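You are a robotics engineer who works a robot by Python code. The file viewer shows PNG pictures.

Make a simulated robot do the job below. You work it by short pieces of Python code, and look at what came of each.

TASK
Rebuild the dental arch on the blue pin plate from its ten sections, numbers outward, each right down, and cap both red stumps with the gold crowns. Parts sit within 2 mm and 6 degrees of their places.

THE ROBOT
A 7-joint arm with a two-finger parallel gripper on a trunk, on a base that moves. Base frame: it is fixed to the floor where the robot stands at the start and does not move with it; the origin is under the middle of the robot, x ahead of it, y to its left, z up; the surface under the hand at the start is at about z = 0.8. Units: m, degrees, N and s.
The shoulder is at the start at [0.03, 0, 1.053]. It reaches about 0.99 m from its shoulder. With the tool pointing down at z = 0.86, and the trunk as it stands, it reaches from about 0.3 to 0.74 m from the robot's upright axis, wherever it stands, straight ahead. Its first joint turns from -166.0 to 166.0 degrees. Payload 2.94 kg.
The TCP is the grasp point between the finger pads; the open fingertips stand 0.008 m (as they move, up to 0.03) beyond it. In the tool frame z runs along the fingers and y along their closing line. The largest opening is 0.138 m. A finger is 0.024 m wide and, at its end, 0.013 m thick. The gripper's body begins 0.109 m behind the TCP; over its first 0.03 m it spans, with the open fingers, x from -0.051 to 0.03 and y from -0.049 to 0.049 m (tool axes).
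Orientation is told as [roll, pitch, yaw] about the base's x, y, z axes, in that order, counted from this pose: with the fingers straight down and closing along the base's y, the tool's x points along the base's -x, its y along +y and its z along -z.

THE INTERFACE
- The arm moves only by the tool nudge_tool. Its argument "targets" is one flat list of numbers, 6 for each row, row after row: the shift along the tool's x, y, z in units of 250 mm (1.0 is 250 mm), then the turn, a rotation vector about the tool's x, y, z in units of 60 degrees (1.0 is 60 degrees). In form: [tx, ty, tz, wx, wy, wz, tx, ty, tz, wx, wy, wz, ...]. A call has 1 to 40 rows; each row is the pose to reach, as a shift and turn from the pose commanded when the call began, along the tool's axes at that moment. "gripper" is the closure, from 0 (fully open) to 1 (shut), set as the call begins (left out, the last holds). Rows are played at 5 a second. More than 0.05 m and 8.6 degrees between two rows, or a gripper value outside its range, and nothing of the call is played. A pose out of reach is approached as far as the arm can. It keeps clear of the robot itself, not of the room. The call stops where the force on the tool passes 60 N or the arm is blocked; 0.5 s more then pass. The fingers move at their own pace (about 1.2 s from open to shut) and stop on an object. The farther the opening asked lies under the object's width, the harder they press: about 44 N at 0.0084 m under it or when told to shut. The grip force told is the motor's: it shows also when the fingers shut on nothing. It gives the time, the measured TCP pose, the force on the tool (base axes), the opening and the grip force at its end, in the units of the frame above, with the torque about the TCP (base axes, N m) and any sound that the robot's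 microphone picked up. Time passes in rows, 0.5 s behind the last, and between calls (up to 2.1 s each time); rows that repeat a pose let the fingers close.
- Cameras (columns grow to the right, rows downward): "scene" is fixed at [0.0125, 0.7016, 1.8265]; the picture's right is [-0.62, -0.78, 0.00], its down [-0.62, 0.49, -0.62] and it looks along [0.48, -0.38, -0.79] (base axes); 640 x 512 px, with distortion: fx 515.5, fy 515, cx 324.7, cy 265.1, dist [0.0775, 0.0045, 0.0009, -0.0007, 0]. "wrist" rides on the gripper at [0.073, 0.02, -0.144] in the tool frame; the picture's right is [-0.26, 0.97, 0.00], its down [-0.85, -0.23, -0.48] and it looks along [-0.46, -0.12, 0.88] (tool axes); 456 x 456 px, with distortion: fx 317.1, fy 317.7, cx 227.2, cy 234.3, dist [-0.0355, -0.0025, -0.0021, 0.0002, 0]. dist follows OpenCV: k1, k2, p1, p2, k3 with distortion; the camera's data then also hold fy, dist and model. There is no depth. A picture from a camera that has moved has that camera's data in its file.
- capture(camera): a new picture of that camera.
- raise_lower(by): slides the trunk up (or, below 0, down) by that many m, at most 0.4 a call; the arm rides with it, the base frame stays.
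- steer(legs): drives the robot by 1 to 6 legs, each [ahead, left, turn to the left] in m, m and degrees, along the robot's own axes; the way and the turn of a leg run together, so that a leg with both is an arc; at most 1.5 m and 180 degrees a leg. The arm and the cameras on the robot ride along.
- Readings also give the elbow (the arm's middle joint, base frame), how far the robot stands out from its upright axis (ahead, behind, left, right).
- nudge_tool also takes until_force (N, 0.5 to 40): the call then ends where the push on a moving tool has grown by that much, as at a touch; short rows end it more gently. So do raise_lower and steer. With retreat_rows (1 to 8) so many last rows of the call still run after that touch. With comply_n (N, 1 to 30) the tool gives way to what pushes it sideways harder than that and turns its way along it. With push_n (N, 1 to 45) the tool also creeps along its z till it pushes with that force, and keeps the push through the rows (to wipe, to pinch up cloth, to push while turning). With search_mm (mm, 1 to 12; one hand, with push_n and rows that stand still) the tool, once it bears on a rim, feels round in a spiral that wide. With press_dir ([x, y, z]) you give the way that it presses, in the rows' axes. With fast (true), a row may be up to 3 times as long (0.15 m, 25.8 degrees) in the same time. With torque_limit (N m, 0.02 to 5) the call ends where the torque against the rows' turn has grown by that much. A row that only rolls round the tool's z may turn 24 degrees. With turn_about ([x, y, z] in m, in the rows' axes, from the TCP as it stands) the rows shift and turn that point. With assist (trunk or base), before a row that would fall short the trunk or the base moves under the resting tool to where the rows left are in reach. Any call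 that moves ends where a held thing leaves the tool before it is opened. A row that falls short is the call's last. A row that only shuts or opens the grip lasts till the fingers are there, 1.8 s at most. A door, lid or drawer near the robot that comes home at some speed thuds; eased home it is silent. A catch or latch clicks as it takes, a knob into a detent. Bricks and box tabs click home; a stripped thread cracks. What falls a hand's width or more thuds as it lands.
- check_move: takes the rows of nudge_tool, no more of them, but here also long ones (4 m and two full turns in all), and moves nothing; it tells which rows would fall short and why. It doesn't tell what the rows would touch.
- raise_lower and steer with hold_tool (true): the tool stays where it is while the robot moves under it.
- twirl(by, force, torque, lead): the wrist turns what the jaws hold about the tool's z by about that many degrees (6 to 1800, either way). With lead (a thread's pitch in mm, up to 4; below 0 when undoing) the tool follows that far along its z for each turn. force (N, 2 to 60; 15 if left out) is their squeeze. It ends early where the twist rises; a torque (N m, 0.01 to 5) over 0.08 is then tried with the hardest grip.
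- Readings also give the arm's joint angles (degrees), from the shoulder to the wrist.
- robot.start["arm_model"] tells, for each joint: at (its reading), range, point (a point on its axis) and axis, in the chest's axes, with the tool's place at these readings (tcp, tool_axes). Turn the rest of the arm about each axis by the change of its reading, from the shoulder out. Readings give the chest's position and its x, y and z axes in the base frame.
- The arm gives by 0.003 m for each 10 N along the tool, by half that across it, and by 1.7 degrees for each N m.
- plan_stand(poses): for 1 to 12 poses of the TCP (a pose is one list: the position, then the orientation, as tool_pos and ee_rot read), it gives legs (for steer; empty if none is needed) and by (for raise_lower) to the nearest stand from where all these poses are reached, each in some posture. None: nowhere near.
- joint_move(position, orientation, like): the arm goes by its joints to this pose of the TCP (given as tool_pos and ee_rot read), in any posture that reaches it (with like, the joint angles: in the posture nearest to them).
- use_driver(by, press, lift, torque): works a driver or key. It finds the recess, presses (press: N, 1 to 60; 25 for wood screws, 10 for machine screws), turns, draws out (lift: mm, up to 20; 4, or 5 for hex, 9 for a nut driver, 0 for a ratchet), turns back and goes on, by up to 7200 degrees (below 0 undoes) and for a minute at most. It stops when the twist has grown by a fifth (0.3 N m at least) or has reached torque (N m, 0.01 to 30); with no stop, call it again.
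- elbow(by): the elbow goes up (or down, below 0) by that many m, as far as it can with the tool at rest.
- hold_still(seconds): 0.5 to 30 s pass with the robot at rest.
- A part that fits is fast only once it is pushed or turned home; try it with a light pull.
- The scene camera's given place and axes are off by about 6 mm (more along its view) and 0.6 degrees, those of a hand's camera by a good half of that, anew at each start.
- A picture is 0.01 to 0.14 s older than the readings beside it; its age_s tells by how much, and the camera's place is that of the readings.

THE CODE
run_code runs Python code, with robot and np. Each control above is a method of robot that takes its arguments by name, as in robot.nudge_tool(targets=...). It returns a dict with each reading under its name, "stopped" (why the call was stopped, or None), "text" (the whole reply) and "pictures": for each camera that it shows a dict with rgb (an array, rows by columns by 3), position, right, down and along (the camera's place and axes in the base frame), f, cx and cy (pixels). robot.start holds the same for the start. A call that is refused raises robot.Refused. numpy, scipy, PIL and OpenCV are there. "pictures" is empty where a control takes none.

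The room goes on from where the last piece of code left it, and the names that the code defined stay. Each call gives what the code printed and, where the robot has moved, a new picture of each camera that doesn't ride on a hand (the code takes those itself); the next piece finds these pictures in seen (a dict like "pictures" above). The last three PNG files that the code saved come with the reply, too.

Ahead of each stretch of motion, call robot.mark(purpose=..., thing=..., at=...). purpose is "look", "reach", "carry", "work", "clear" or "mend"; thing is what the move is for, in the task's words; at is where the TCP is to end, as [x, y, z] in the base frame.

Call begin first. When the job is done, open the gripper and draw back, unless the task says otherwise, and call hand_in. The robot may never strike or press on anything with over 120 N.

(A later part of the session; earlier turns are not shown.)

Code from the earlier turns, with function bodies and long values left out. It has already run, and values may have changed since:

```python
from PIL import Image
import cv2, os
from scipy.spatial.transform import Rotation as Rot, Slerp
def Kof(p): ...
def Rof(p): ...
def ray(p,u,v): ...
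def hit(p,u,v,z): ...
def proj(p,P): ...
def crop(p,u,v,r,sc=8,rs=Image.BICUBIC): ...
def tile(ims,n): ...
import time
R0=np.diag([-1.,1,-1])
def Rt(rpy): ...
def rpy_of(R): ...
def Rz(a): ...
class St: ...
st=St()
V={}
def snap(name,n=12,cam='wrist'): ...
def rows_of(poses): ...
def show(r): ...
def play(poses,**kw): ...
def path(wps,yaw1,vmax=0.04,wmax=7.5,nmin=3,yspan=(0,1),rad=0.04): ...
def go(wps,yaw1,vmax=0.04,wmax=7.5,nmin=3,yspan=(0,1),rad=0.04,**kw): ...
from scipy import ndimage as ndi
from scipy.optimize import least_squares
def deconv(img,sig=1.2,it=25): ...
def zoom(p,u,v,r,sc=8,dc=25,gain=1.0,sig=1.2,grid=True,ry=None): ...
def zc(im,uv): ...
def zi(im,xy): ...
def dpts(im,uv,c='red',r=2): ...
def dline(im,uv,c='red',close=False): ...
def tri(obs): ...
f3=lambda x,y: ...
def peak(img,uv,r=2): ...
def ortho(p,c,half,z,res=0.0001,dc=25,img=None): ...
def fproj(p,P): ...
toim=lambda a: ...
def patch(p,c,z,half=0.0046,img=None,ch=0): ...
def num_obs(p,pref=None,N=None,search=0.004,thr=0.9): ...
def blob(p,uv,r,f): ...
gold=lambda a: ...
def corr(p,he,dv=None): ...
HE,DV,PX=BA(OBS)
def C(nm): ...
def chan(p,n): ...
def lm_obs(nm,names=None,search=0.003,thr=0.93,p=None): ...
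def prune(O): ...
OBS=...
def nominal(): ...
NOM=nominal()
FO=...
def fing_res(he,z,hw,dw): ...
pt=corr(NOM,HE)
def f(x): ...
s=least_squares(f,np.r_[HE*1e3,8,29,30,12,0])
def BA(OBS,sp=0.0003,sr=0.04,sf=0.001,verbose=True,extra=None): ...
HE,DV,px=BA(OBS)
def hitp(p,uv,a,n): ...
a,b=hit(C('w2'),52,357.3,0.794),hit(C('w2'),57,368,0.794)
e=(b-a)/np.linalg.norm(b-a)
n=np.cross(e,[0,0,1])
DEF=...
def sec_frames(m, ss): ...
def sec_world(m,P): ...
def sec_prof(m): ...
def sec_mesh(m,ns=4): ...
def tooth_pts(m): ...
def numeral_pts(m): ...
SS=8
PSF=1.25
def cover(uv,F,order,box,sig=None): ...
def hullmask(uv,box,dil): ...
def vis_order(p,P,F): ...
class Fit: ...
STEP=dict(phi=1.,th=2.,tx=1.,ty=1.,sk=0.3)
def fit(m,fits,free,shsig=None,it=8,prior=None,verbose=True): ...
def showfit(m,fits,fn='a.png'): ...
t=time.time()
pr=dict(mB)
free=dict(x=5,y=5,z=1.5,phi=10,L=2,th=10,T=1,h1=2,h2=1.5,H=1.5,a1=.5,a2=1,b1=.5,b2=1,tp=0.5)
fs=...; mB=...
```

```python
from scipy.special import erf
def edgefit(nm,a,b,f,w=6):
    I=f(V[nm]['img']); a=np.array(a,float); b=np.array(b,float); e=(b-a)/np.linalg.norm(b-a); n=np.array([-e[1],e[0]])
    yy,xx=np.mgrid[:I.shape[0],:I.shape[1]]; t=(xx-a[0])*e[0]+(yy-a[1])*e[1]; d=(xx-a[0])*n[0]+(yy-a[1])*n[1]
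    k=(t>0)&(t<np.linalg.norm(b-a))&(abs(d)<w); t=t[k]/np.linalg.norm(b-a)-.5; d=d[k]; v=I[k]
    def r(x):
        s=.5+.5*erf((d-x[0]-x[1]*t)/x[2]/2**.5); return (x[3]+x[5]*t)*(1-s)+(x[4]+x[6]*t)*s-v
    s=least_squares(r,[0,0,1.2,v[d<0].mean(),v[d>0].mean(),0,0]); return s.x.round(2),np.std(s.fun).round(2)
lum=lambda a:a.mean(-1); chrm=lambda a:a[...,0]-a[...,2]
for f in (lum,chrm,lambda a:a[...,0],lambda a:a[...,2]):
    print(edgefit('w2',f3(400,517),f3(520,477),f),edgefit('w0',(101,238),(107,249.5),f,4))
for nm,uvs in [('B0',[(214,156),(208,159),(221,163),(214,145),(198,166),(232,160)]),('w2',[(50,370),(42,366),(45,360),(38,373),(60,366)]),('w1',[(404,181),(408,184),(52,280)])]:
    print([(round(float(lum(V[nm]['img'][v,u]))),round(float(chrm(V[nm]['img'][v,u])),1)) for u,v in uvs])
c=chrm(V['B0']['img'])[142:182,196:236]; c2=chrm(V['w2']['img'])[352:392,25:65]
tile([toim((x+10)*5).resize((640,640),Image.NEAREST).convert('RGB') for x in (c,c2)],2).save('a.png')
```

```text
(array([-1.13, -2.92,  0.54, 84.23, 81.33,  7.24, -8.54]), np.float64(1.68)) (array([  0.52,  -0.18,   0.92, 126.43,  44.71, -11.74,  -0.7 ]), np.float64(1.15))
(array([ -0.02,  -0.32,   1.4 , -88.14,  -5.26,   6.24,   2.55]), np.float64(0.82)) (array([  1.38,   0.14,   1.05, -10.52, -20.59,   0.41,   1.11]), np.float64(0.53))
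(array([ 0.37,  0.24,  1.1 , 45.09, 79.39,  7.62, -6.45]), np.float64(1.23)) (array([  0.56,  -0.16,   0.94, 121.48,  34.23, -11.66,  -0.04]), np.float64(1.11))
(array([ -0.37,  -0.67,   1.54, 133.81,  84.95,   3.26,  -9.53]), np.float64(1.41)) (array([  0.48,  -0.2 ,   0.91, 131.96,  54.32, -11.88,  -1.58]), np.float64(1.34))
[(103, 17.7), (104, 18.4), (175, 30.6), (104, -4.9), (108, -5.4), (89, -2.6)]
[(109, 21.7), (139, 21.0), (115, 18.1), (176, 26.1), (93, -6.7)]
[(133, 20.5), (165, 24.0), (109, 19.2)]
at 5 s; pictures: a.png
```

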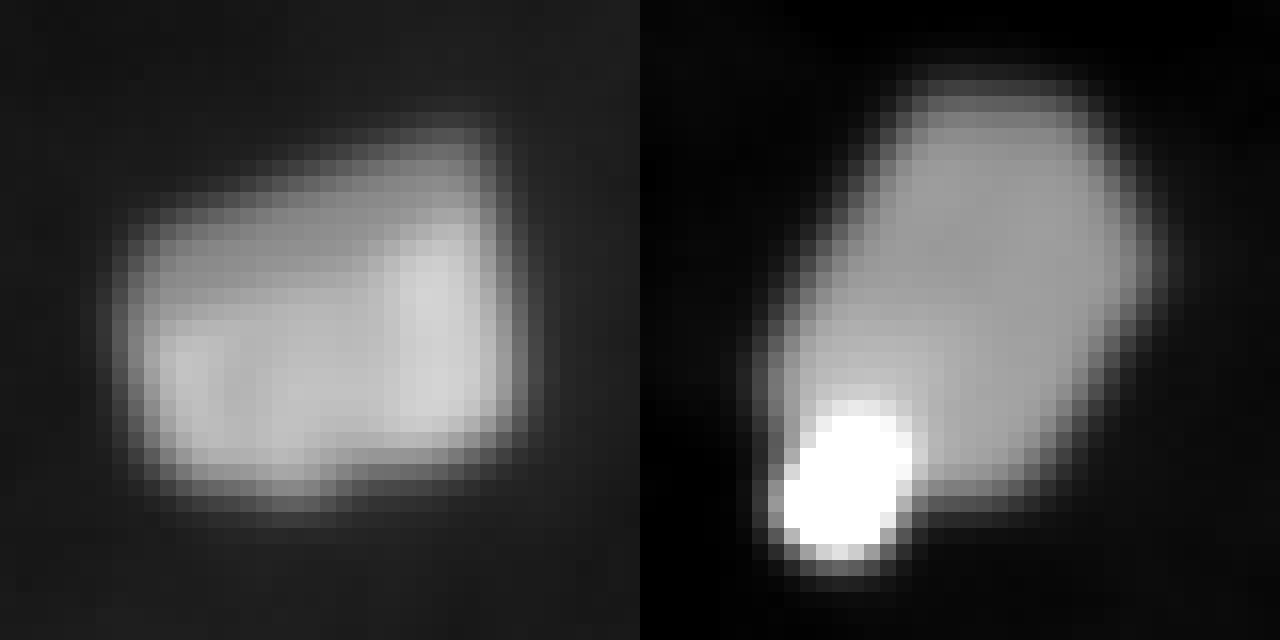

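```python
PSF=0.97
lumY=lambda a:a@np.array([.299,.587,.114],np.float32)
def _res(s,m,sh=(0,0),full=False):
    P,F,adj=s.mesh(m); uv=fproj(s.p,P)+sh; A=cover(uv,F,vis_order(s.p,P,F),s.box,s.sig); tot=A.sum(0)
    h,w=tot.shape; yy,xx=np.mgrid[:h,:w].astype(np.float32); x=xx/w*2-1; y=yy/h*2-1
    if not hasattr(s,'aoimg'):
        s.aoimg=cv2.GaussianBlur(tot,(0,0),3.5)
        G=lambda n:(lambda g:(g/g.sum(1,keepdims=True)).astype(np.float32))(np.exp(-.5*((np.arange(n)[:,None]-np.arange(n))/0.95)**2))
        s.Gh,s.Gw=G(h),G(w); s.Y=lumY(s.I)[s.M]; s.Cr=chrm(s.I)[s.M]
        inn=tot[s.M]>0.97; out=tot[s.M]<0.02
        s.rho=getattr(s,'rho',None) or (np.median((s.Cr/s.Y)[inn]) if inn.sum()>120 else 0.165); s.rb=np.median((s.Cr/s.Y)[out])
    ao=s.aoimg; B=np.stack([(1-tot)*k for k in (1,x,y,x*y,x*x,y*y,ao,ao*x,ao*y,ao*x*y,ao*(x*x-y*y))])
    AB=np.r_[A,B]; nf=len(F); D1=AB[:,s.M].T; D2=(s.Gh@AB@s.Gw.T)[:,s.M].T; n=D1.shape[1]
    ex=np.c_[D2[:,nf:nf+3],D2[:,:nf].sum(1)]; wc=2.5
    Rg=np.zeros((len(adj)+nf+11,n+4))
    for i,(a,b) in enumerate(adj):
        k=0.5 if b-a>1 else 0.12; Rg[i,a]=k; Rg[i,b]=-k
    Rg[len(adj):len(adj)+nf,:nf]=0.02*(np.eye(nf)-1/nf); Rg[-11:-1,n-10:n]=0.03*np.eye(10); Rg[-1,-1]=10
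    D=np.r_[np.c_[D1,np.zeros((len(D1),4))],wc*np.c_[D2*np.r_[[s.rho]*nf,[s.rb]*11],ex],Rg]; b=np.r_[s.Y,wc*s.Cr,np.zeros(len(Rg))]
    c=np.linalg.solve(D.T@D+1e-7*np.eye(D.shape[1]),D.T@b); r=D@c-b
    if full:
        E=np.zeros(s.M.shape); E[s.M]=r[:len(s.Y)]; return E
    return r*s.wt/3.
Fit.res=_res
zoom.__defaults__=(8,25,1.0,1.0,True,None)
mB=dict(DEF,x=517,y=273.5,phi=38,L=8,th=24,tR=3.0,H=18.5,h2=16.5); pr=dict(mB)
for k in range(2):
    fs=[Fit(C(n),mB) for n in ['B0','w1','w0']]
    mB=fit(mB,fs,free,[0,0.7,0.7],prior=pr)
showfit(mB,fs)
mG=dict(DEF,x=571,y=-103,phi=-30,L=10,th=8,tR=3.5,H=18.5,h2=16.5); pr=dict(mG)
for k in range(3):
    fs=[Fit(C(n),mG) for n in ['w2','w1']]
    mG=fit(mG,fs,free,[0,0.7],prior=pr)
showfit(mG,fs,'b.png')
```

```text
rms 2.01 x=517.08(0.02) y=273.88(0.03) z=797.55(0.11) phi=41.94(0.13) L=7.90(0.03) th=14.45(0.23) T=15.67(0.07) h1=13.63(0.17) h2=16.09(0.14) H=17.92(0.13) a1=1.12(0.12) a2=3.54(0.16) b1=1.09(0.08) b2=4.62(0.14) tp=0.27(0.05) [[0.95, -0.37], [0.35, -0.45]]
rms 1.99 x=517.11(0.02) y=273.87(0.03) z=797.30(0.10) phi=41.85(0.12) L=7.87(0.03) th=14.56(0.24) T=15.67(0.07) h1=13.67(0.15) h2=16.15(0.11) H=18.18(0.12) a1=1.08(0.11) a2=3.44(0.15) b1=1.23(0.07) b2=4.33(0.14) tp=0.25(0.05) [[1.1, -0.34], [0.39, -0.46]]
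rms 3.24 x=570.96(0.06) y=-101.25(0.08) z=796.85(0.07) phi=-23.37(0.36) L=10.75(0.06) th=9.26(0.73) T=14.45(0.09) h1=14.24(0.10) h2=16.90(0.13) H=18.86(0.07) a1=1.07(0.12) a2=2.51(0.21) b1=0.59(0.13) b2=3.22(0.12) tp=0.18(0.07) [[0.32, -0.18]]
rms 3.14 x=570.93(0.05) y=-101.37(0.08) z=796.88(0.07) phi=-24.37(0.30) L=10.78(0.05) th=10.24(0.59) T=14.52(0.05) h1=14.30(0.11) h2=16.85(0.14) H=18.74(0.07) a1=1.13(0.13) a2=2.73(0.22) b1=0.87(0.17) b2=3.17(0.10) tp=0.10(0.06) [[0.28, -0.15]]
rms 3.15 x=570.83(0.06) y=-101.29(0.09) z=797.01(0.06) phi=-24.93(0.33) L=10.86(0.05) th=11.59(0.60) T=14.71(0.10) h1=14.35(0.11) h2=16.84(0.13) H=18.70(0.06) a1=1.16(0.12) a2=3.06(0.19) b1=0.79(0.17) b2=3.34(0.13) tp=0.24(0.09) [[0.27, -0.16]]
at 5 s; pictures: a.png, b.png
```

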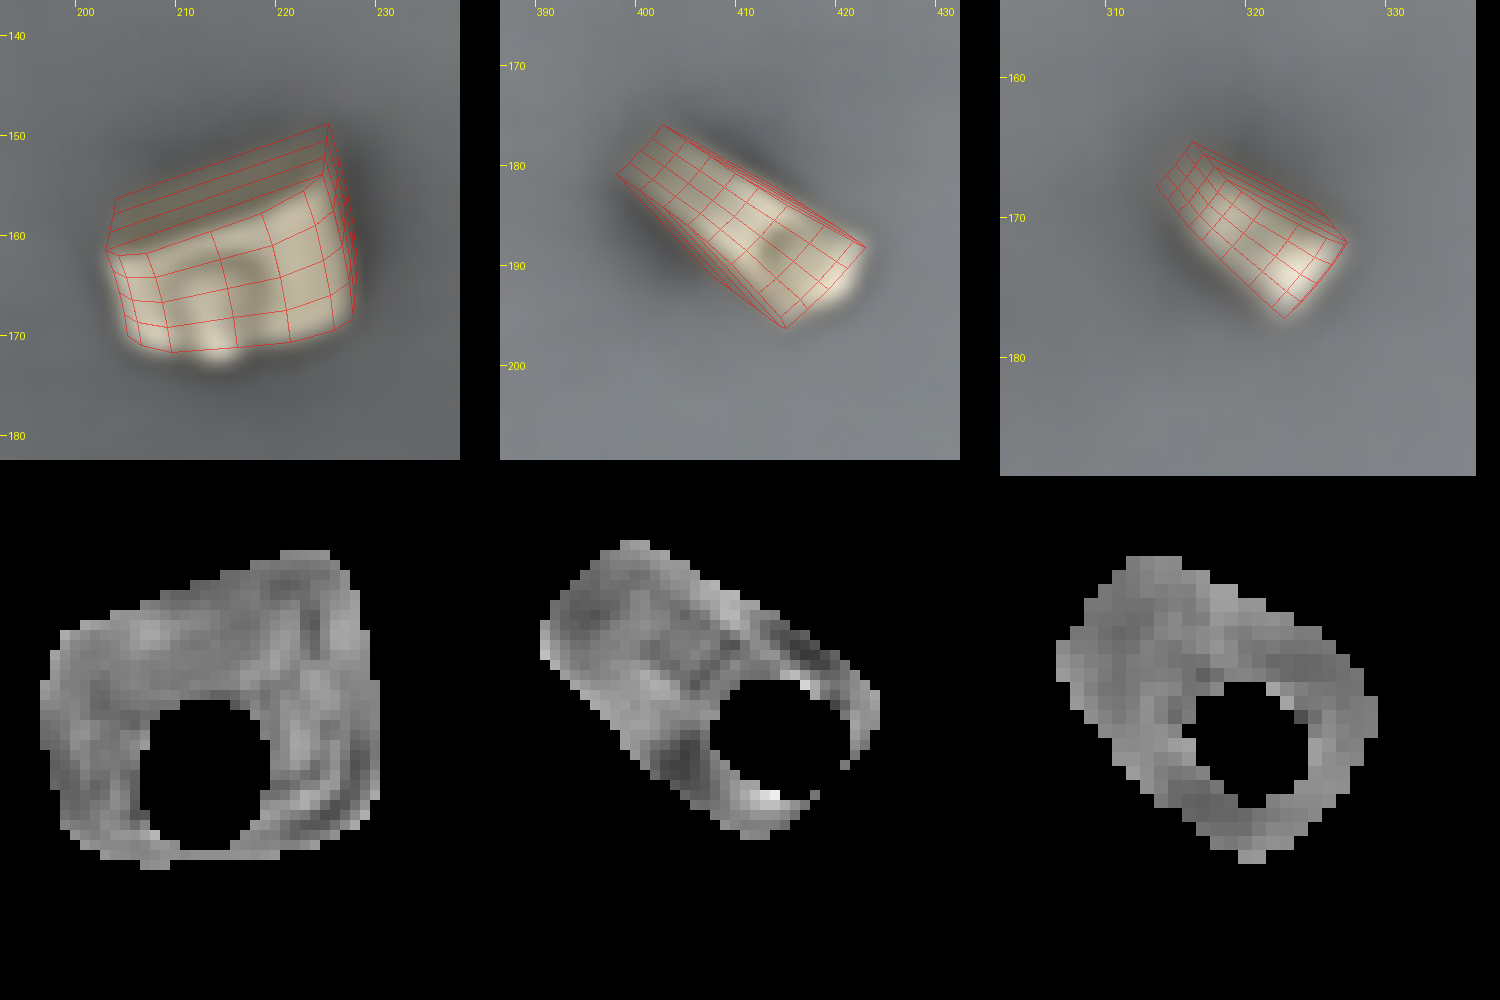

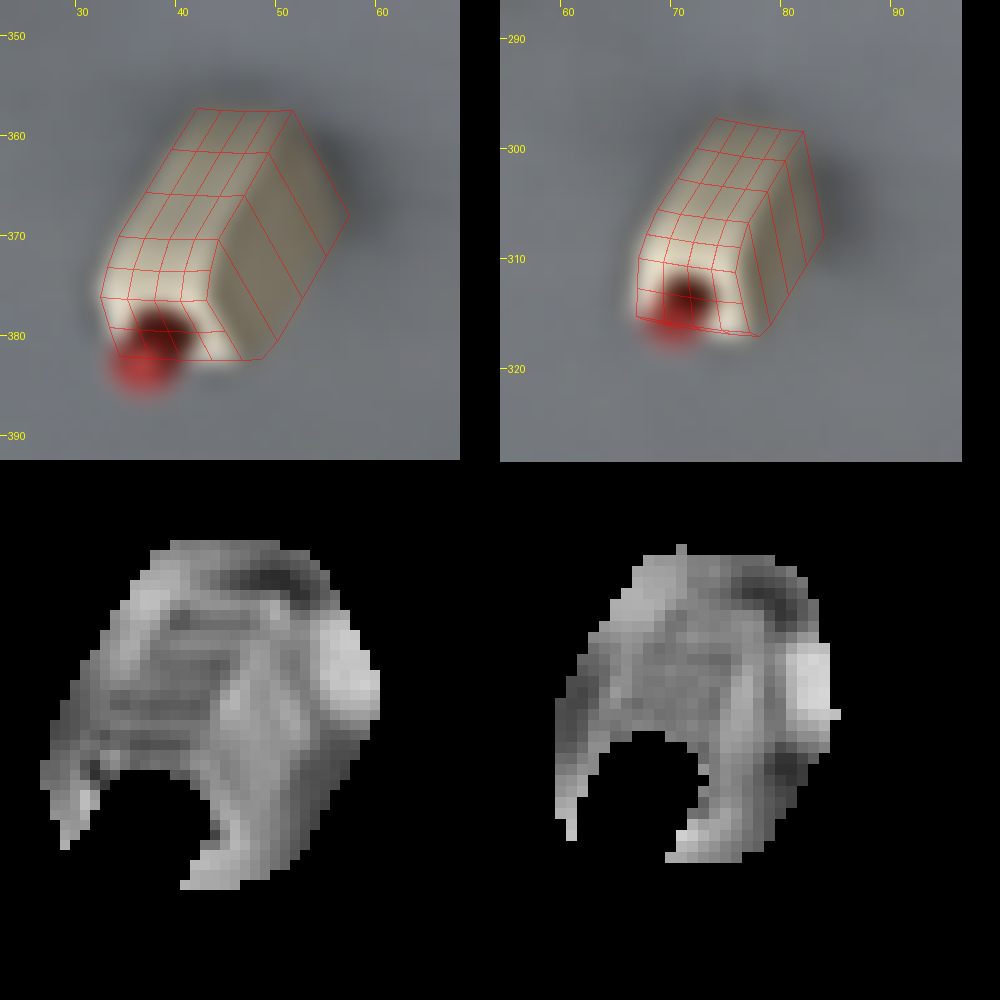

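```python
ZP=PX['n1'][2]; p=C('w2')
dd=deconv(p['img'],0.95,15)
e=PX['n1']-PX['n10']; ang0=np.degrees(np.arctan2(e[1],e[0]))-90; print(ang0)
def rpatch(p,img,c,ang,half,res=0.00005):
    n=int(round(2*half/res)); g=(np.arange(n)-n/2+.5)*res; A,B=np.meshgrid(-g,-g,indexing='ij')
    P=c+np.stack([A.ravel(),B.ravel(),0*A.ravel()],1)@Rz(ang).T; uv=fproj(p,P)
    return ndi.map_coordinates(img,[uv[:,1],uv[:,0]],order=3,mode='nearest').reshape(n,n),-g
NB={}; ims=[]
for k in range(1,11):
    a,g=rpatch(p,lumY(dd),PX[f'n{k}'],ang0,0.0055); bgv=np.median(a); hi=np.percentile(a,96)
    M=a>(bgv+hi)/2; lab,n=ndi.label(M); M=np.isin(lab,[i for i in range(1,n+1) if (lab==i).sum()>1500])
    r=np.where(M.any(1))[0]; c=np.where(M.any(0))[0]
    off=np.array([(g[r[0]]+g[r[-1]])/2,(g[c[0]]+g[c[-1]])/2,0]); NB[k]=(PX[f'n{k}']+Rz(ang0)@off)[:2]*1000
    print(k,off[:2]*1000,(r[-1]-r[0])*.05,(c[-1]-c[0])*.05,NB[k]); ims.append(toim(np.where(M,255,a)).convert('RGB'))
tile(ims,5).save('a.png')
zo=np.mean([PX[f'p{k}o'][2] for k in range(1,11)]); zin=np.mean([PX[f'p{k}i'][2] for k in range(1,11)]); print(zo-ZP,zin-ZP)
def pinpos(n,z): return np.average([hit(C(o[0]),*o[2],z)[:2]*1000 for o in OBS if o[1]==n],0)
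PO={k:pinpos(f'p{k}o',zo) for k in range(1,11)}; PI={k:pinpos(f'p{k}i',zin) for k in range(1,11)}
def arch(x):
    # apex x,y ; axis angle ; conic y^2 = 2 r x - e x^2
    X=np.linspace(0,8,1500)**2; Y=np.sqrt(np.maximum(2*x[3]*X-x[4]*X*X,0)); X=np.r_[X[:0:-1],X]; Y=np.r_[Y[:0:-1],-Y]
    P=np.c_[X,Y]@Rz(x[2])[:2,:2].T+x[:2]; s=np.r_[0,np.cumsum(np.linalg.norm(np.diff(P,axis=0),axis=1))]; s-=s[len(s)//2]
    t=np.gradient(P,axis=0); ph=np.unwrap(np.arctan2(t[:,1],t[:,0]))-np.pi/2; ph-=2*np.pi*np.round((ph[len(s)//2]-np.pi)/2/np.pi)
    return s,P,ph
def to_sr(A,q):
    s,P,ph=A; d=q-P; i=np.argmin((d*d).sum(1)); return s[i]+d[i]@[-np.sin(ph[i]),np.cos(ph[i])],d[i]@[np.cos(ph[i]),np.sin(ph[i])]
def at_s(A,s0):
    s,P,ph=A; return np.array([np.interp(s0,s,P[:,0]),np.interp(s0,s,P[:,1])]),np.degrees(np.interp(s0,s,ph))
def ar(x,mode):
    A=arch(x); r=[]
    for k in range(1,11):
        sk,rk=to_sr(A,NB[k]+x[7:9]); c,ph=at_s(A,sk); n=Rz(ph)[:2,0]
        if mode: r+=[rk-x[5],(PO[k]-c)@n-x[6],(PI[k]-c)@n+x[6]]
        else: r+=[rk-x[5],to_sr(A,PO[k])[1]-x[6],to_sr(A,PI[k])[1]+x[6]]
    return np.r_[r,x[7:9]*0.2,(to_sr(A,NB[1]+x[7:9])[0]+to_sr(A,NB[10]+x[7:9])[0])*0.5]
for mode in (0,1):
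    s=least_squares(ar,[393,115,-6.5,20,0.4,14,3.6,0,0],args=(mode,),diff_step=None); print(s.x,np.std(s.fun)); print(s.fun[:30].reshape(10,3).T.round(2))
    A=arch(s.x)
    for k in range(1,11):
        sk,rk=to_sr(A,NB[k]+s.x[7:9]); c,ph=at_s(A,sk); R=Rz(ph)[:2,:2]
        print(k,'s %.2f'%sk,c.round(2),'phi %.1f'%ph,'deg/mm %.2f'%(at_s(A,sk+.5)[1]-at_s(A,sk-.5)[1]),((PO[k]-c)@R).round(2),((PI[k]-c)@R).round(2),np.round([to_sr(A,PO[k])[0]-sk,to_sr(A,PI[k])[0]-sk],2))
```

```text
-6.535833169760025
1 [ 0.2 -0.2] 6.45 4.55 [438.3295 155.1979]
2 [0.225 0.125] 6.300000000000001 4.4 [425.802  155.0981]
3 [0.025 0.025] 6.300000000000001 4.4 [410.4954 151.9182]
4 [-0.15  0.45] 6.3500000000000005 4.95 [397.075  145.6222]
5 [-0.05  -0.075] 6.15 4.4 [384.3847 132.8947]
6 [0.05  0.075] 6.25 4.3 [380.0693 112.0907]
7 [-0.425 -0.275] 6.5 4.5 [387.558   94.8387]
8 [0.1 0. ] 6.45 4.55 [402.3943  81.925 ]
9 [ 0.05 -0.05] 6.45 4.45 [416.5808  75.3093]
10 [ 0.125 -0.2  ] 5.300000000000001 7.45 [428.7102  71.8963]
0.009212984807855706 0.00703353621608116
[393.6776 118.2561  -6.6417  17.15     0.367   13.8873   3.627   -0.0521  -0.0901] 0.14214011317955735
[[-0.19  0.08  0.07  0.05  0.04 -0.05 -0.05 -0.05 -0.04  0.14]
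 [-0.01  0.03  0.06  0.03  0.01  0.05  0.02 -0.04  0.   -0.14]
 [ 0.12 -0.04 -0.29  0.26 -0.16 -0.27  0.37  0.1  -0.31  0.22]]
1 s -54.14 [437.7  141.42] phi 87.6 deg/mm 0.75 [3.61 0.83] [-3.51 -0.36] [ 0.79 -0.37]
2 s -43.61 [427.18 141.11] phi 95.9 deg/mm 0.84 [ 3.65 -0.95] [-3.67  0.59] [-0.9   0.63]
3 s -30.88 [414.74 138.55] phi 107.9 deg/mm 1.10 [3.63 2.42] [-3.93 -0.96] [ 2.26 -1.03]
4 s -19.67 [404.6  133.84] phi 122.9 deg/mm 1.65 [ 3.65 -0.14] [-3.36  0.24] [-0.13  0.27]
5 s -7.83 [396.25 125.58] phi 148.7 deg/mm 2.81 [3.38 3.48] [-3.83 -1.21] [ 2.94 -1.47]
6 s 4.39 [393.72 113.88] phi 187.7 deg/mm 3.15 [ 3.67 -0.68] [-3.9   0.28] [-0.57  0.36]
7 s 16.20 [398.46 103.21] phi 217.6 deg/mm 1.92 [3.48 3.4 ] [-3.29 -1.3 ] [ 3.05 -1.47]
8 s 30.87 [409.51  93.67] phi 238.8 deg/mm 1.10 [ 3.48 -3.37] [-3.55  1.46] [-3.15  1.57]
9 s 43.64 [421.07  88.3 ] phi 250.9 deg/mm 0.83 [3.61 1.5 ] [-3.94 -0.85] [ 1.42 -0.9 ]
10 s 54.23 [431.29  85.58] phi 259.2 deg/mm 0.75 [ 3.47 -1.66] [-3.41  0.66] [-1.59  0.69]
[393.7673 118.2665  -6.662   17.1589   0.3674  13.8841   3.6012   0.0367  -0.0962] 0.14634387484037
[[-0.19  0.08  0.06  0.04  0.04 -0.05 -0.04 -0.05 -0.04  0.14]
 [ 0.01  0.05  0.05  0.1  -0.15  0.16 -0.05 -0.08  0.03 -0.12]
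 [ 0.09 -0.06 -0.3   0.28 -0.16 -0.21  0.38  0.09 -0.31  0.2 ]]
1 s -54.14 [437.79 141.42] phi 87.6 deg/mm 0.75 [3.61 0.92] [-3.51 -0.26] [ 0.88 -0.28]
2 s -43.60 [427.27 141.11] phi 95.9 deg/mm 0.84 [ 3.66 -0.87] [-3.66  0.67] [-0.83  0.71]
3 s -30.88 [414.83 138.55] phi 107.9 deg/mm 1.10 [3.65 2.52] [-3.9  -0.87] [ 2.34 -0.94]
4 s -19.66 [404.68 133.84] phi 122.9 deg/mm 1.65 [ 3.7  -0.08] [-3.32  0.31] [-0.07  0.34]
5 s -7.81 [396.33 125.58] phi 148.8 deg/mm 2.81 [3.45 3.51] [-3.76 -1.17] [ 2.96 -1.42]
6 s 4.41 [393.82 113.87] phi 187.8 deg/mm 3.14 [ 3.76 -0.71] [-3.81  0.26] [-0.59  0.33]
7 s 16.22 [398.56 103.2 ] phi 217.6 deg/mm 1.92 [3.55 3.33] [-3.22 -1.37] [ 2.99 -1.54]
8 s 30.89 [409.6   93.66] phi 238.8 deg/mm 1.10 [ 3.52 -3.45] [-3.51  1.38] [-3.22  1.48]
9 s 43.66 [421.16  88.29] phi 250.9 deg/mm 0.84 [3.64 1.41] [-3.91 -0.94] [ 1.34 -1.  ]
10 s 54.25 [431.38  85.57] phi 259.2 deg/mm 0.75 [ 3.48 -1.75] [-3.4   0.57] [-1.67  0.6 ]
at 5 s; pictures: a.png
```

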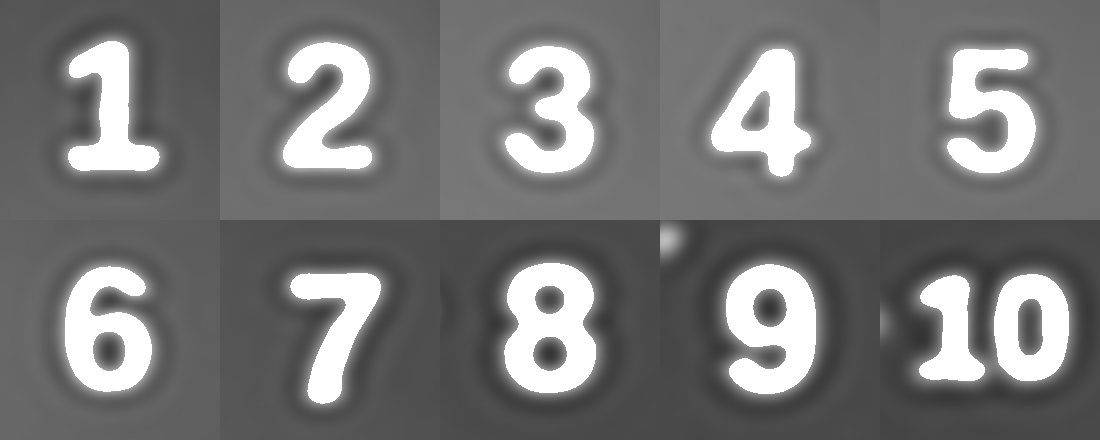

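```python
AX=s.x.copy(); ARCH=arch(AX)
BND=np.array([-59.24,-49.16,-38.1,-23.66,-15.64,0,8.8,23.66,38.1,49.16,59.24])
PL={}
for k in range(1,11):
    a,b=BND[k-1],BND[k]; c,ph=at_s(ARCH,(a+b)/2); pa,pb=at_s(ARCH,a+.1)[1],at_s(ARCH,b-.1)[1]
    th=pb-pa
    PL[k]=dict(DEF,x=c[0],y=c[1],z=ZP*1000,phi=(pa+pb)/2,L=b-a-0.2,th=th,sk=-4*(ph-(pa+pb)/2)/th,T=15.6,h1=13.8,h2=16.3,H=18.3,a1=1.1,b1=1.1,a2=3.4,b2=3.8,tp=0.22,nt=2 if k in(3,5,7,8) else 1,tR=4.6 if k in(1,2,9,10) else 3.1)
    print(k,{q:round(PL[k][q],2) for q in ('x','y','phi','L','th','sk')})
def toolpose(p):
    pt=corr(NOM,HE); R=Rof(p)@Rof(pt).T; return p['position']-R@pt['position'],R
def err(nm):
    t,R=toolpose(C(nm)); return t-V[nm]['cmd_p'],Rot.from_matrix(R@V[nm]['cmd_R'].T).as_rotvec(degrees=True)
for nm in ['w0','w1','w2','B0']: print(nm,err(nm))
gw=lambda w:float(np.interp(w,[0,0.0301,0.0391,0.1378],[0.985,0.78,0.72,0]))
TIP=0.0297; ZT=0.797
yaw=mB['phi']-90; R=Rt([0,0,yaw])
tgt=np.array([mB['x']/1e3,mB['y']/1e3,ZT+0.008+TIP])-R[:,0]*0.005-err('B0')[0]
print(tgt,yaw)
robot.mark(purpose='reach',thing='section 4',at=list(tgt))
r=go([tgt+[0,0,0.02],tgt],yaw,vmax=0.014,yspan=(0,0.5),rad=0.01)
p=snap('B1',16)
zoom(p,220,200,50,10).save('a.png'); print(err('B1'))
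```

```text
1 {'x': np.float64(437.85), 'y': np.float64(141.41), 'phi': np.float64(87.57), 'L': np.float64(9.88), 'th': np.float64(7.48), 'sk': np.float64(0.02)}
2 {'x': np.float64(427.3), 'y': np.float64(141.12), 'phi': np.float64(96.03), 'L': np.float64(10.86), 'th': np.float64(9.13), 'sk': np.float64(0.08)}
3 {'x': np.float64(414.83), 'y': np.float64(138.56), 'phi': np.float64(108.74), 'L': np.float64(14.24), 'th': np.float64(15.94), 'sk': np.float64(0.21)}
4 {'x': np.float64(404.68), 'y': np.float64(133.84), 'phi': np.float64(123.48), 'L': np.float64(7.82), 'th': np.float64(12.98), 'sk': np.float64(0.17)}
5 {'x': np.float64(396.34), 'y': np.float64(125.59), 'phi': np.float64(151.69), 'L': np.float64(15.44), 'th': np.float64(42.64), 'sk': np.float64(0.28)}
6 {'x': np.float64(393.81), 'y': np.float64(113.88), 'phi': np.float64(187.02), 'L': np.float64(8.6), 'th': np.float64(26.69), 'sk': np.float64(-0.11)}
7 {'x': np.float64(398.56), 'y': np.float64(103.19), 'phi': np.float64(215.29), 'L': np.float64(14.66), 'th': np.float64(28.78), 'sk': np.float64(-0.33)}
8 {'x': np.float64(409.59), 'y': np.float64(93.67), 'phi': np.float64(237.93), 'L': np.float64(14.24), 'th': np.float64(15.94), 'sk': np.float64(-0.21)}
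9 {'x': np.float64(421.13), 'y': np.float64(88.3), 'phi': np.float64(250.65), 'L': np.float64(10.86), 'th': np.float64(9.13), 'sk': np.float64(-0.08)}
10 {'x': np.float64(431.33), 'y': np.float64(85.58), 'phi': np.float64(259.1), 'L': np.float64(9.88), 'th': np.float64(7.48), 'sk': np.float64(-0.02)}
w0 (array([-0.0001, -0.0005,  0.0001]), array([ 0.0202, -0.0535,  0.0123]))
w1 (array([-0.0007, -0.0015, -0.0004]), array([-0.0006,  0.0672, -0.0227]))
w2 (array([ 0.0001, -0.0003, -0.0002]), array([-0.1171,  0.3118,  0.0359]))
B0 (array([ 0.001 , -0.0009, -0.0003]), array([ 0.1131,  0.1731, -0.0994]))
[0.5194 0.271  0.835 ] -48.153923924613494
t 6.8 pos [0.5203, 0.2711, 0.8349] rot [0.0, 0.2, -48.1] F [-0.7, 0.5, 0.1] T [-0.01, 0.0, -0.01] w 0.0301 g 0.0 stop None
   cmd [0.5194 0.271  0.835 ] [  0.       0.     -48.1539] q [-32.2, 41.9, -4.9, 87.0, 4.4, 51.4, 73.9] trunk [-0.274, 0.18]
   > joints allow a turn about the tool's z of: [130.0, -290.0]
(array([ 0.0003, -0.0009, -0.0004]), array([0.0671, 0.1377, 0.0492]))
at 7 s; pictures: scene, a.png
```

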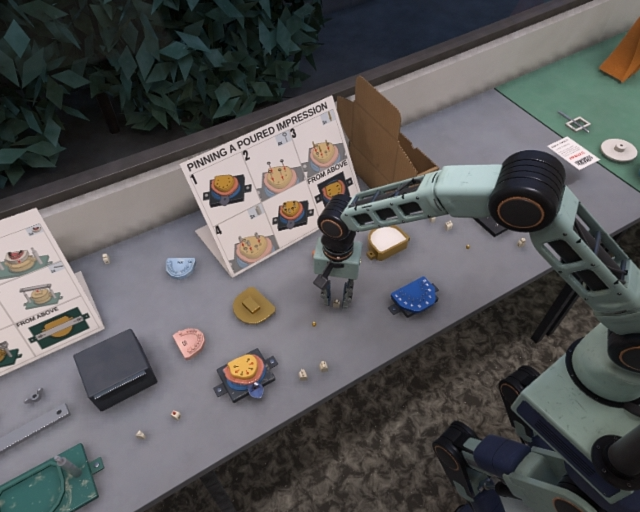

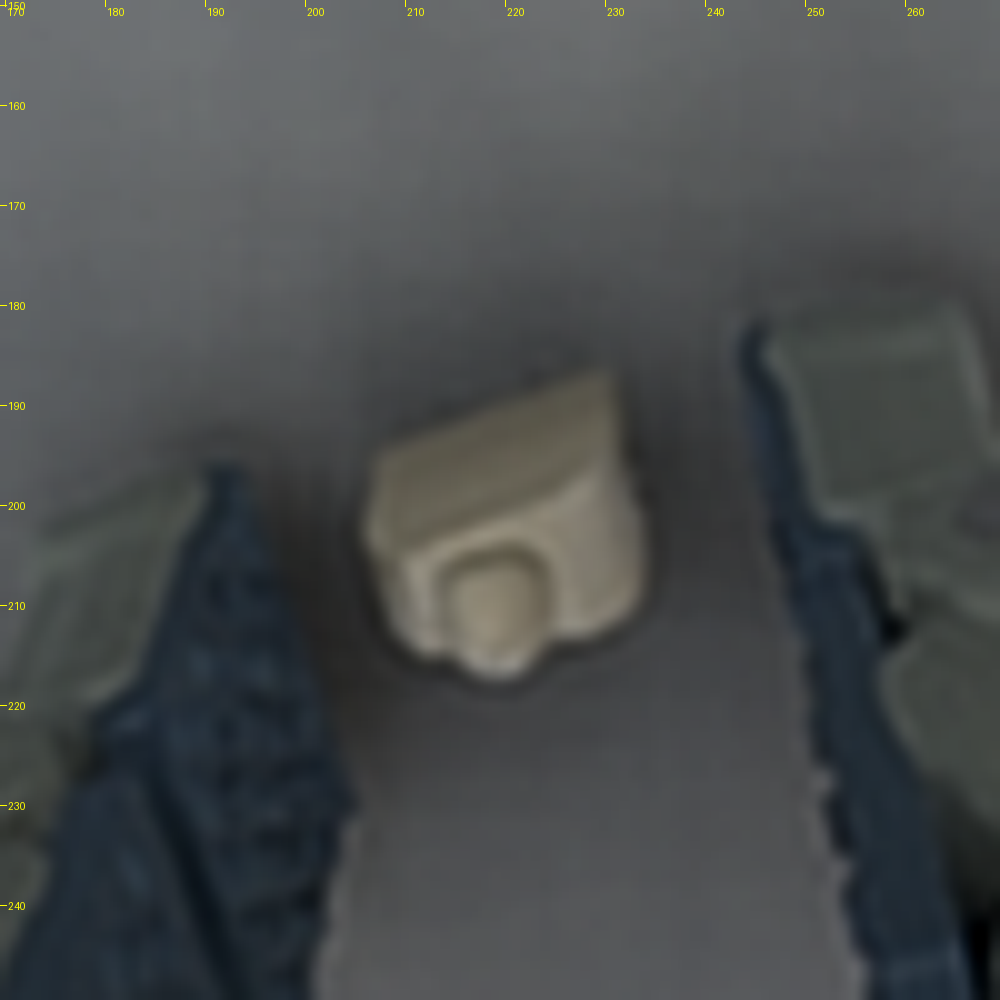

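```python
def _res(s,m,sh=(0,0),full=False):
    P,F,adj=s.mesh(m); uv=fproj(s.p,P)+sh; order=vis_order(s.p,P,F); nf=len(F); F=list(F)
    back=getattr(s,'back',[]); front=getattr(s,'front',[]); ob=[]; of=[]
    for lst,o in ((back,ob),(front,of)):
        for q in lst: o.append(len(F)); F.append(list(range(len(uv),len(uv)+len(q)))); uv=np.r_[uv,q]
    A=cover(uv,F,ob+order+of,s.box,s.sig); tot=A.sum(0)
    h,w=tot.shape; yy,xx=np.mgrid[:h,:w].astype(np.float32); x=xx/w*2-1; y=yy/h*2-1
    if not hasattr(s,'aoimg'):
        s.aoimg=cv2.GaussianBlur(A[:nf].sum(0),(0,0),3.5)
        ft=hullmask(uv[:len(P)][P[:,2]<P[:,2].min()+0.0015],s.box,0).astype(np.float32); s.ao2=cv2.GaussianBlur(ft,(0,0),2.); s.ao3=cv2.GaussianBlur(ft,(0,0),5.)
        G=lambda n:(lambda g:(g/g.sum(1,keepdims=True)).astype(np.float32))(np.exp(-.5*((np.arange(n)[:,None]-np.arange(n))/0.95)**2))
        s.Gh,s.Gw=G(h),G(w); s.Y=lumY(s.I)[s.M]; s.Cr=chrm(s.I)[s.M]
        inn=A[:nf].sum(0)[s.M]>0.97; out=tot[s.M]<0.02
        s.rho=getattr(s,'rho',None) or (np.median((s.Cr/s.Y)[inn]) if inn.sum()>120 else 0.165); s.rb=np.median((s.Cr/s.Y)[out]) if out.any() else -0.05
    ao=s.aoimg; B=np.stack([(1-tot)*k for k in (1,x,y,x*y,x*x,y*y,ao,ao*x,ao*y,s.ao2,s.ao3)])
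    AB=np.r_[A[:nf],B]; D1=AB[:,s.M].T; D2=(s.Gh@AB@s.Gw.T)[:,s.M].T; n=D1.shape[1]
    ex=np.c_[D2[:,nf:nf+3],D2[:,:nf].sum(1)]; wc=2.5 if s.rb>-0.3 else 0.8
    Rg=np.zeros((len(adj)+nf+11,n+4))
    for i,(a,b) in enumerate(adj):
        k=0.5 if b-a>1 else 0.12; Rg[i,a]=k; Rg[i,b]=-k
    Rg[len(adj):len(adj)+nf,:nf]=0.02*(np.eye(nf)-1/nf); Rg[-11:-1,n-10:n]=0.03*np.eye(10); Rg[-1,-1]=10
    D=np.r_[np.c_[D1,np.zeros((len(D1),4))],wc*np.c_[D2*np.r_[[s.rho]*nf,[s.rb]*11],ex],Rg]; b=np.r_[s.Y,wc*s.Cr,np.zeros(len(Rg))]
    reg=np.full(D.shape[1],1e-7)
    if len(F)>nf:
        X=np.concatenate([A[nf:],A[nf:]*y]); X1=X[:,s.M].T; X2=(s.Gh@X@s.Gw.T)[:,s.M].T; Z=0*X1
        D=np.c_[D,np.r_[np.c_[X1,Z],np.c_[Z,wc*X2],np.zeros((len(Rg),2*len(X)))]]; reg=np.r_[reg,np.full(2*len(X),1e-3)]
    c=np.linalg.solve(D.T@D+np.diag(reg),D.T@b); r=D@c-b
    if full:
        E=np.zeros(s.M.shape); E[s.M]=r[:len(s.Y)]; return E
    return r*s.wt/3.
Fit.res=_res
mB.update(sk=0.17,tR=3.3); pr=dict(mB)
fs=[Fit(C(n),mB) for n in ['B1','B0','w1','w0']]
mB=fit(mB,fs,free,[0,0.7,0.7,0.7],prior=pr); showfit(mB,fs)
mG.update(tR=4.0); fs=[Fit(C(n),mG) for n in ['w2','w1']]
mG=fit(mG,fs,free,[0,0.7])
def intool(m,p):
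    t,R=toolpose(p); Rm=Rz(m['phi'])@Rot.from_rotvec([m['tx'],m['ty'],0],degrees=True).as_matrix()
    return R.T@(np.array([m['x'],m['y'],m['z']])/1e3-t),R.T@Rm
print(intool(mB,C('B1')))
def grip(w,n=2):
    r=robot.nudge_tool(targets=[0.]*6*n,gripper=gw(w)); st.last=r; show(r); return r
r=grip(0.0115,1)
p=snap('B2',16); zoom(p,220,200,40,12,gain=1.5).save('b.png'); print(err('B2'))
```

```text
rms 2.23 x=515.93(0.02) y=273.13(0.04) z=798.05(0.11) phi=41.80(0.12) L=7.76(0.03) th=13.87(0.23) T=15.30(0.05) h1=13.38(0.12) h2=15.55(0.14) H=18.31(0.11) a1=1.07(0.08) a2=2.69(0.09) b1=1.11(0.06) b2=2.86(0.10) tp=0.06(0.04) [[2.07, -0.41], [1.43, 0.26], [0.82, -0.03]]
rms 2.95 x=570.84(0.06) y=-101.25(0.07) z=797.03(0.07) phi=-24.64(0.46) L=10.81(0.06) th=11.21(0.72) T=14.76(0.09) h1=14.26(0.10) h2=16.84(0.14) H=18.75(0.07) a1=1.16(0.12) a2=3.02(0.21) b1=0.89(0.18) b2=3.43(0.11) tp=0.30(0.07) [[0.24, -0.12]]
(array([ 0.0047, -0.0007,  0.0366]), array([[-0.0017,  1.    ,  0.0025],
       [ 1.    ,  0.0017, -0.001 ],
       [-0.001 ,  0.0025, -1.    ]]))
t 7.4 pos [0.5202, 0.271, 0.8348] rot [0.0, 0.2, -48.1] F [0.4, 0.5, 0.5] T [0.0, -0.03, -0.02] w 0.0152 g 8.2 stop None
   cmd [0.5194 0.271  0.835 ] [  0.       0.     -48.1539] q [-32.2, 41.9, -4.9, 87.0, 4.4, 51.4, 73.9] trunk [-0.274, 0.18]
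   > mean force: [0.0, 0.06, 0.24]
   > joints allow a turn about the tool's z of: [130.0, -290.0]
(array([ 0.0002, -0.0009, -0.0005]), array([0.0708, 0.1414, 0.043 ]))
at 7 s; pictures: scene, a.png, b.png
```

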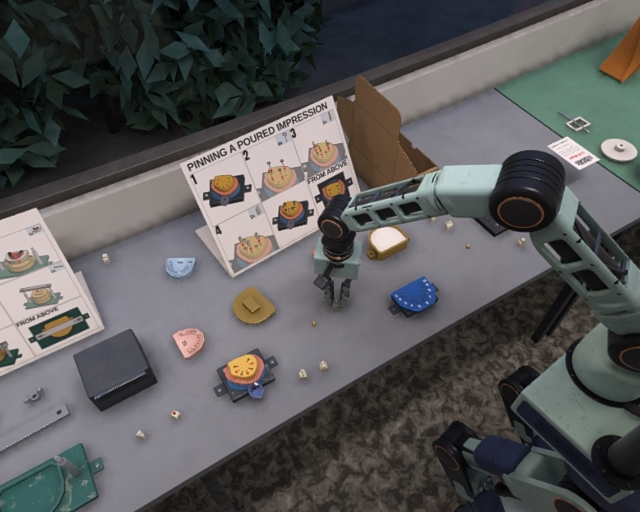

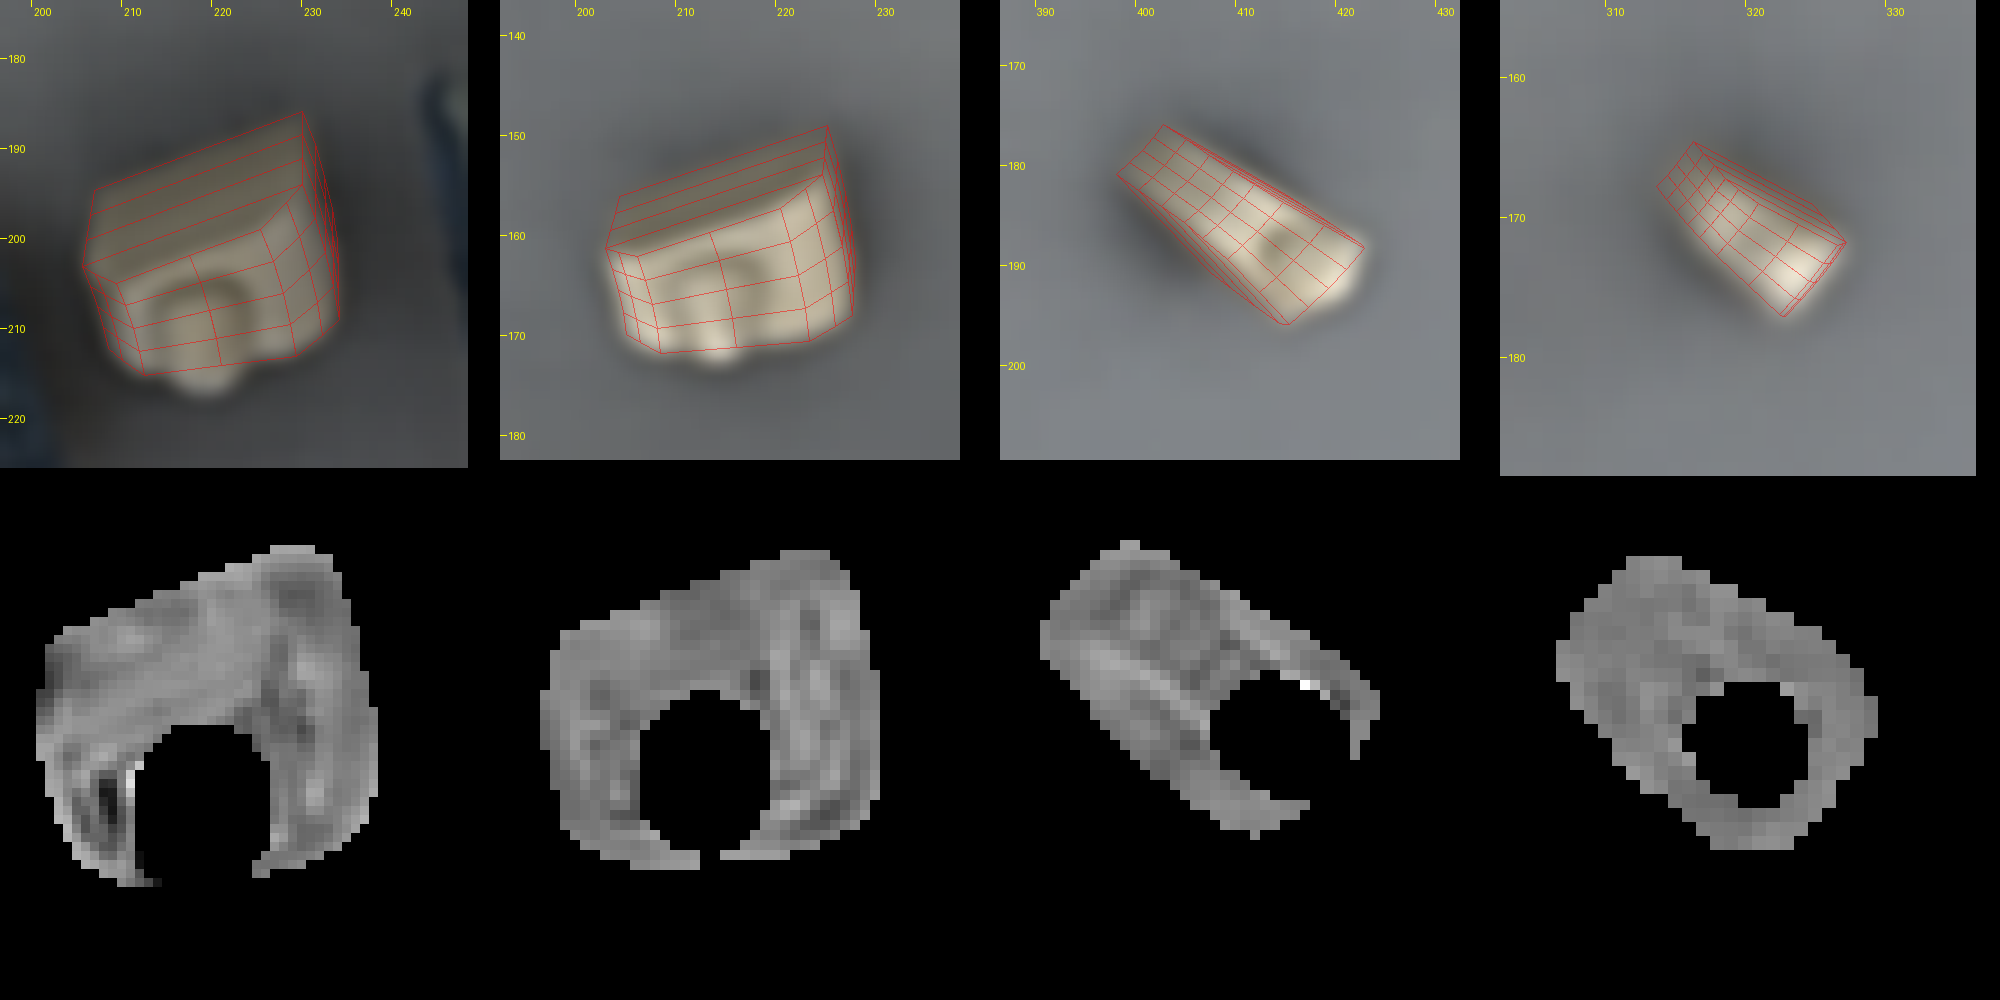

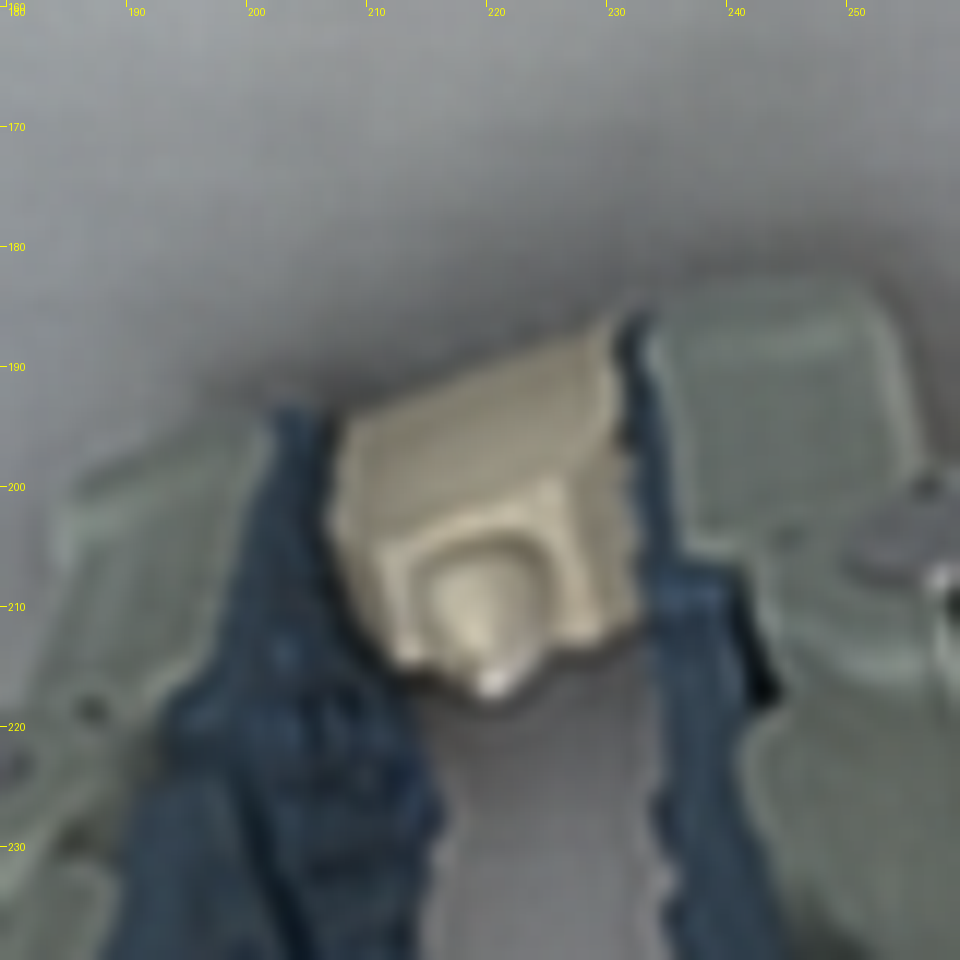

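```python
gw=lambda w:float(np.clip(1-w/0.138,0,1))
def tool_for(m,hp,hR,dz=0.):
    """tool pose (upright) that puts the held thing (hp,hR in tool frame) on the place m"""
    a=R0@hR[:,0]; yaw=m['phi']-np.degrees(np.arctan2(a[1],a[0])); yaw=(yaw+165)%360-165
    R=Rt([0,0,yaw]); return np.array([m['x'],m['y'],m['z']+dz])/1e3-R@hp,yaw
hp,hR=intool(mB,C('B1')); hp[1]=0
tgt,yaw=tool_for(PL[4],hp,hR,15); print(tgt,yaw)
robot.mark(purpose='carry',thing='section 4',at=list(tool_for(PL[4],hp,hR)[0]))
poses=[(st.p.copy(),st.R.copy())]+path([st.p+[0,0,0.06],tgt+[0,0,0.02],tgt],yaw,rad=0.03)
r=play(poses,gripper=gw(0.009)); st.yaw=yaw
p=snap('B3',16); zoom(p,220,200,110,6,gain=1.3).save('a.png'); zoom(p,220,200,40,12,gain=1.5).save('b.png')
```

```text
[0.4086 0.1364 0.8758] 33.580233244725775
t 11.1 pos [0.4086, 0.1361, 0.8751] rot [0.0, 0.0, 33.5] F [-0.1, 0.6, -0.1] T [0.0, 0.04, 0.0] w 0.0152 g 25.9 stop None
   cmd [0.4086 0.1364 0.8758] [ 0.      0.     33.5802] q [-10.3, 18.2, 10.8, 120.2, -5.2, 42.0, -9.1] trunk [-0.274, 0.18]
   > joints allow a turn about the tool's z of: [240.0, -210.0]
at 11 s; pictures: scene, a.png, b.png
```

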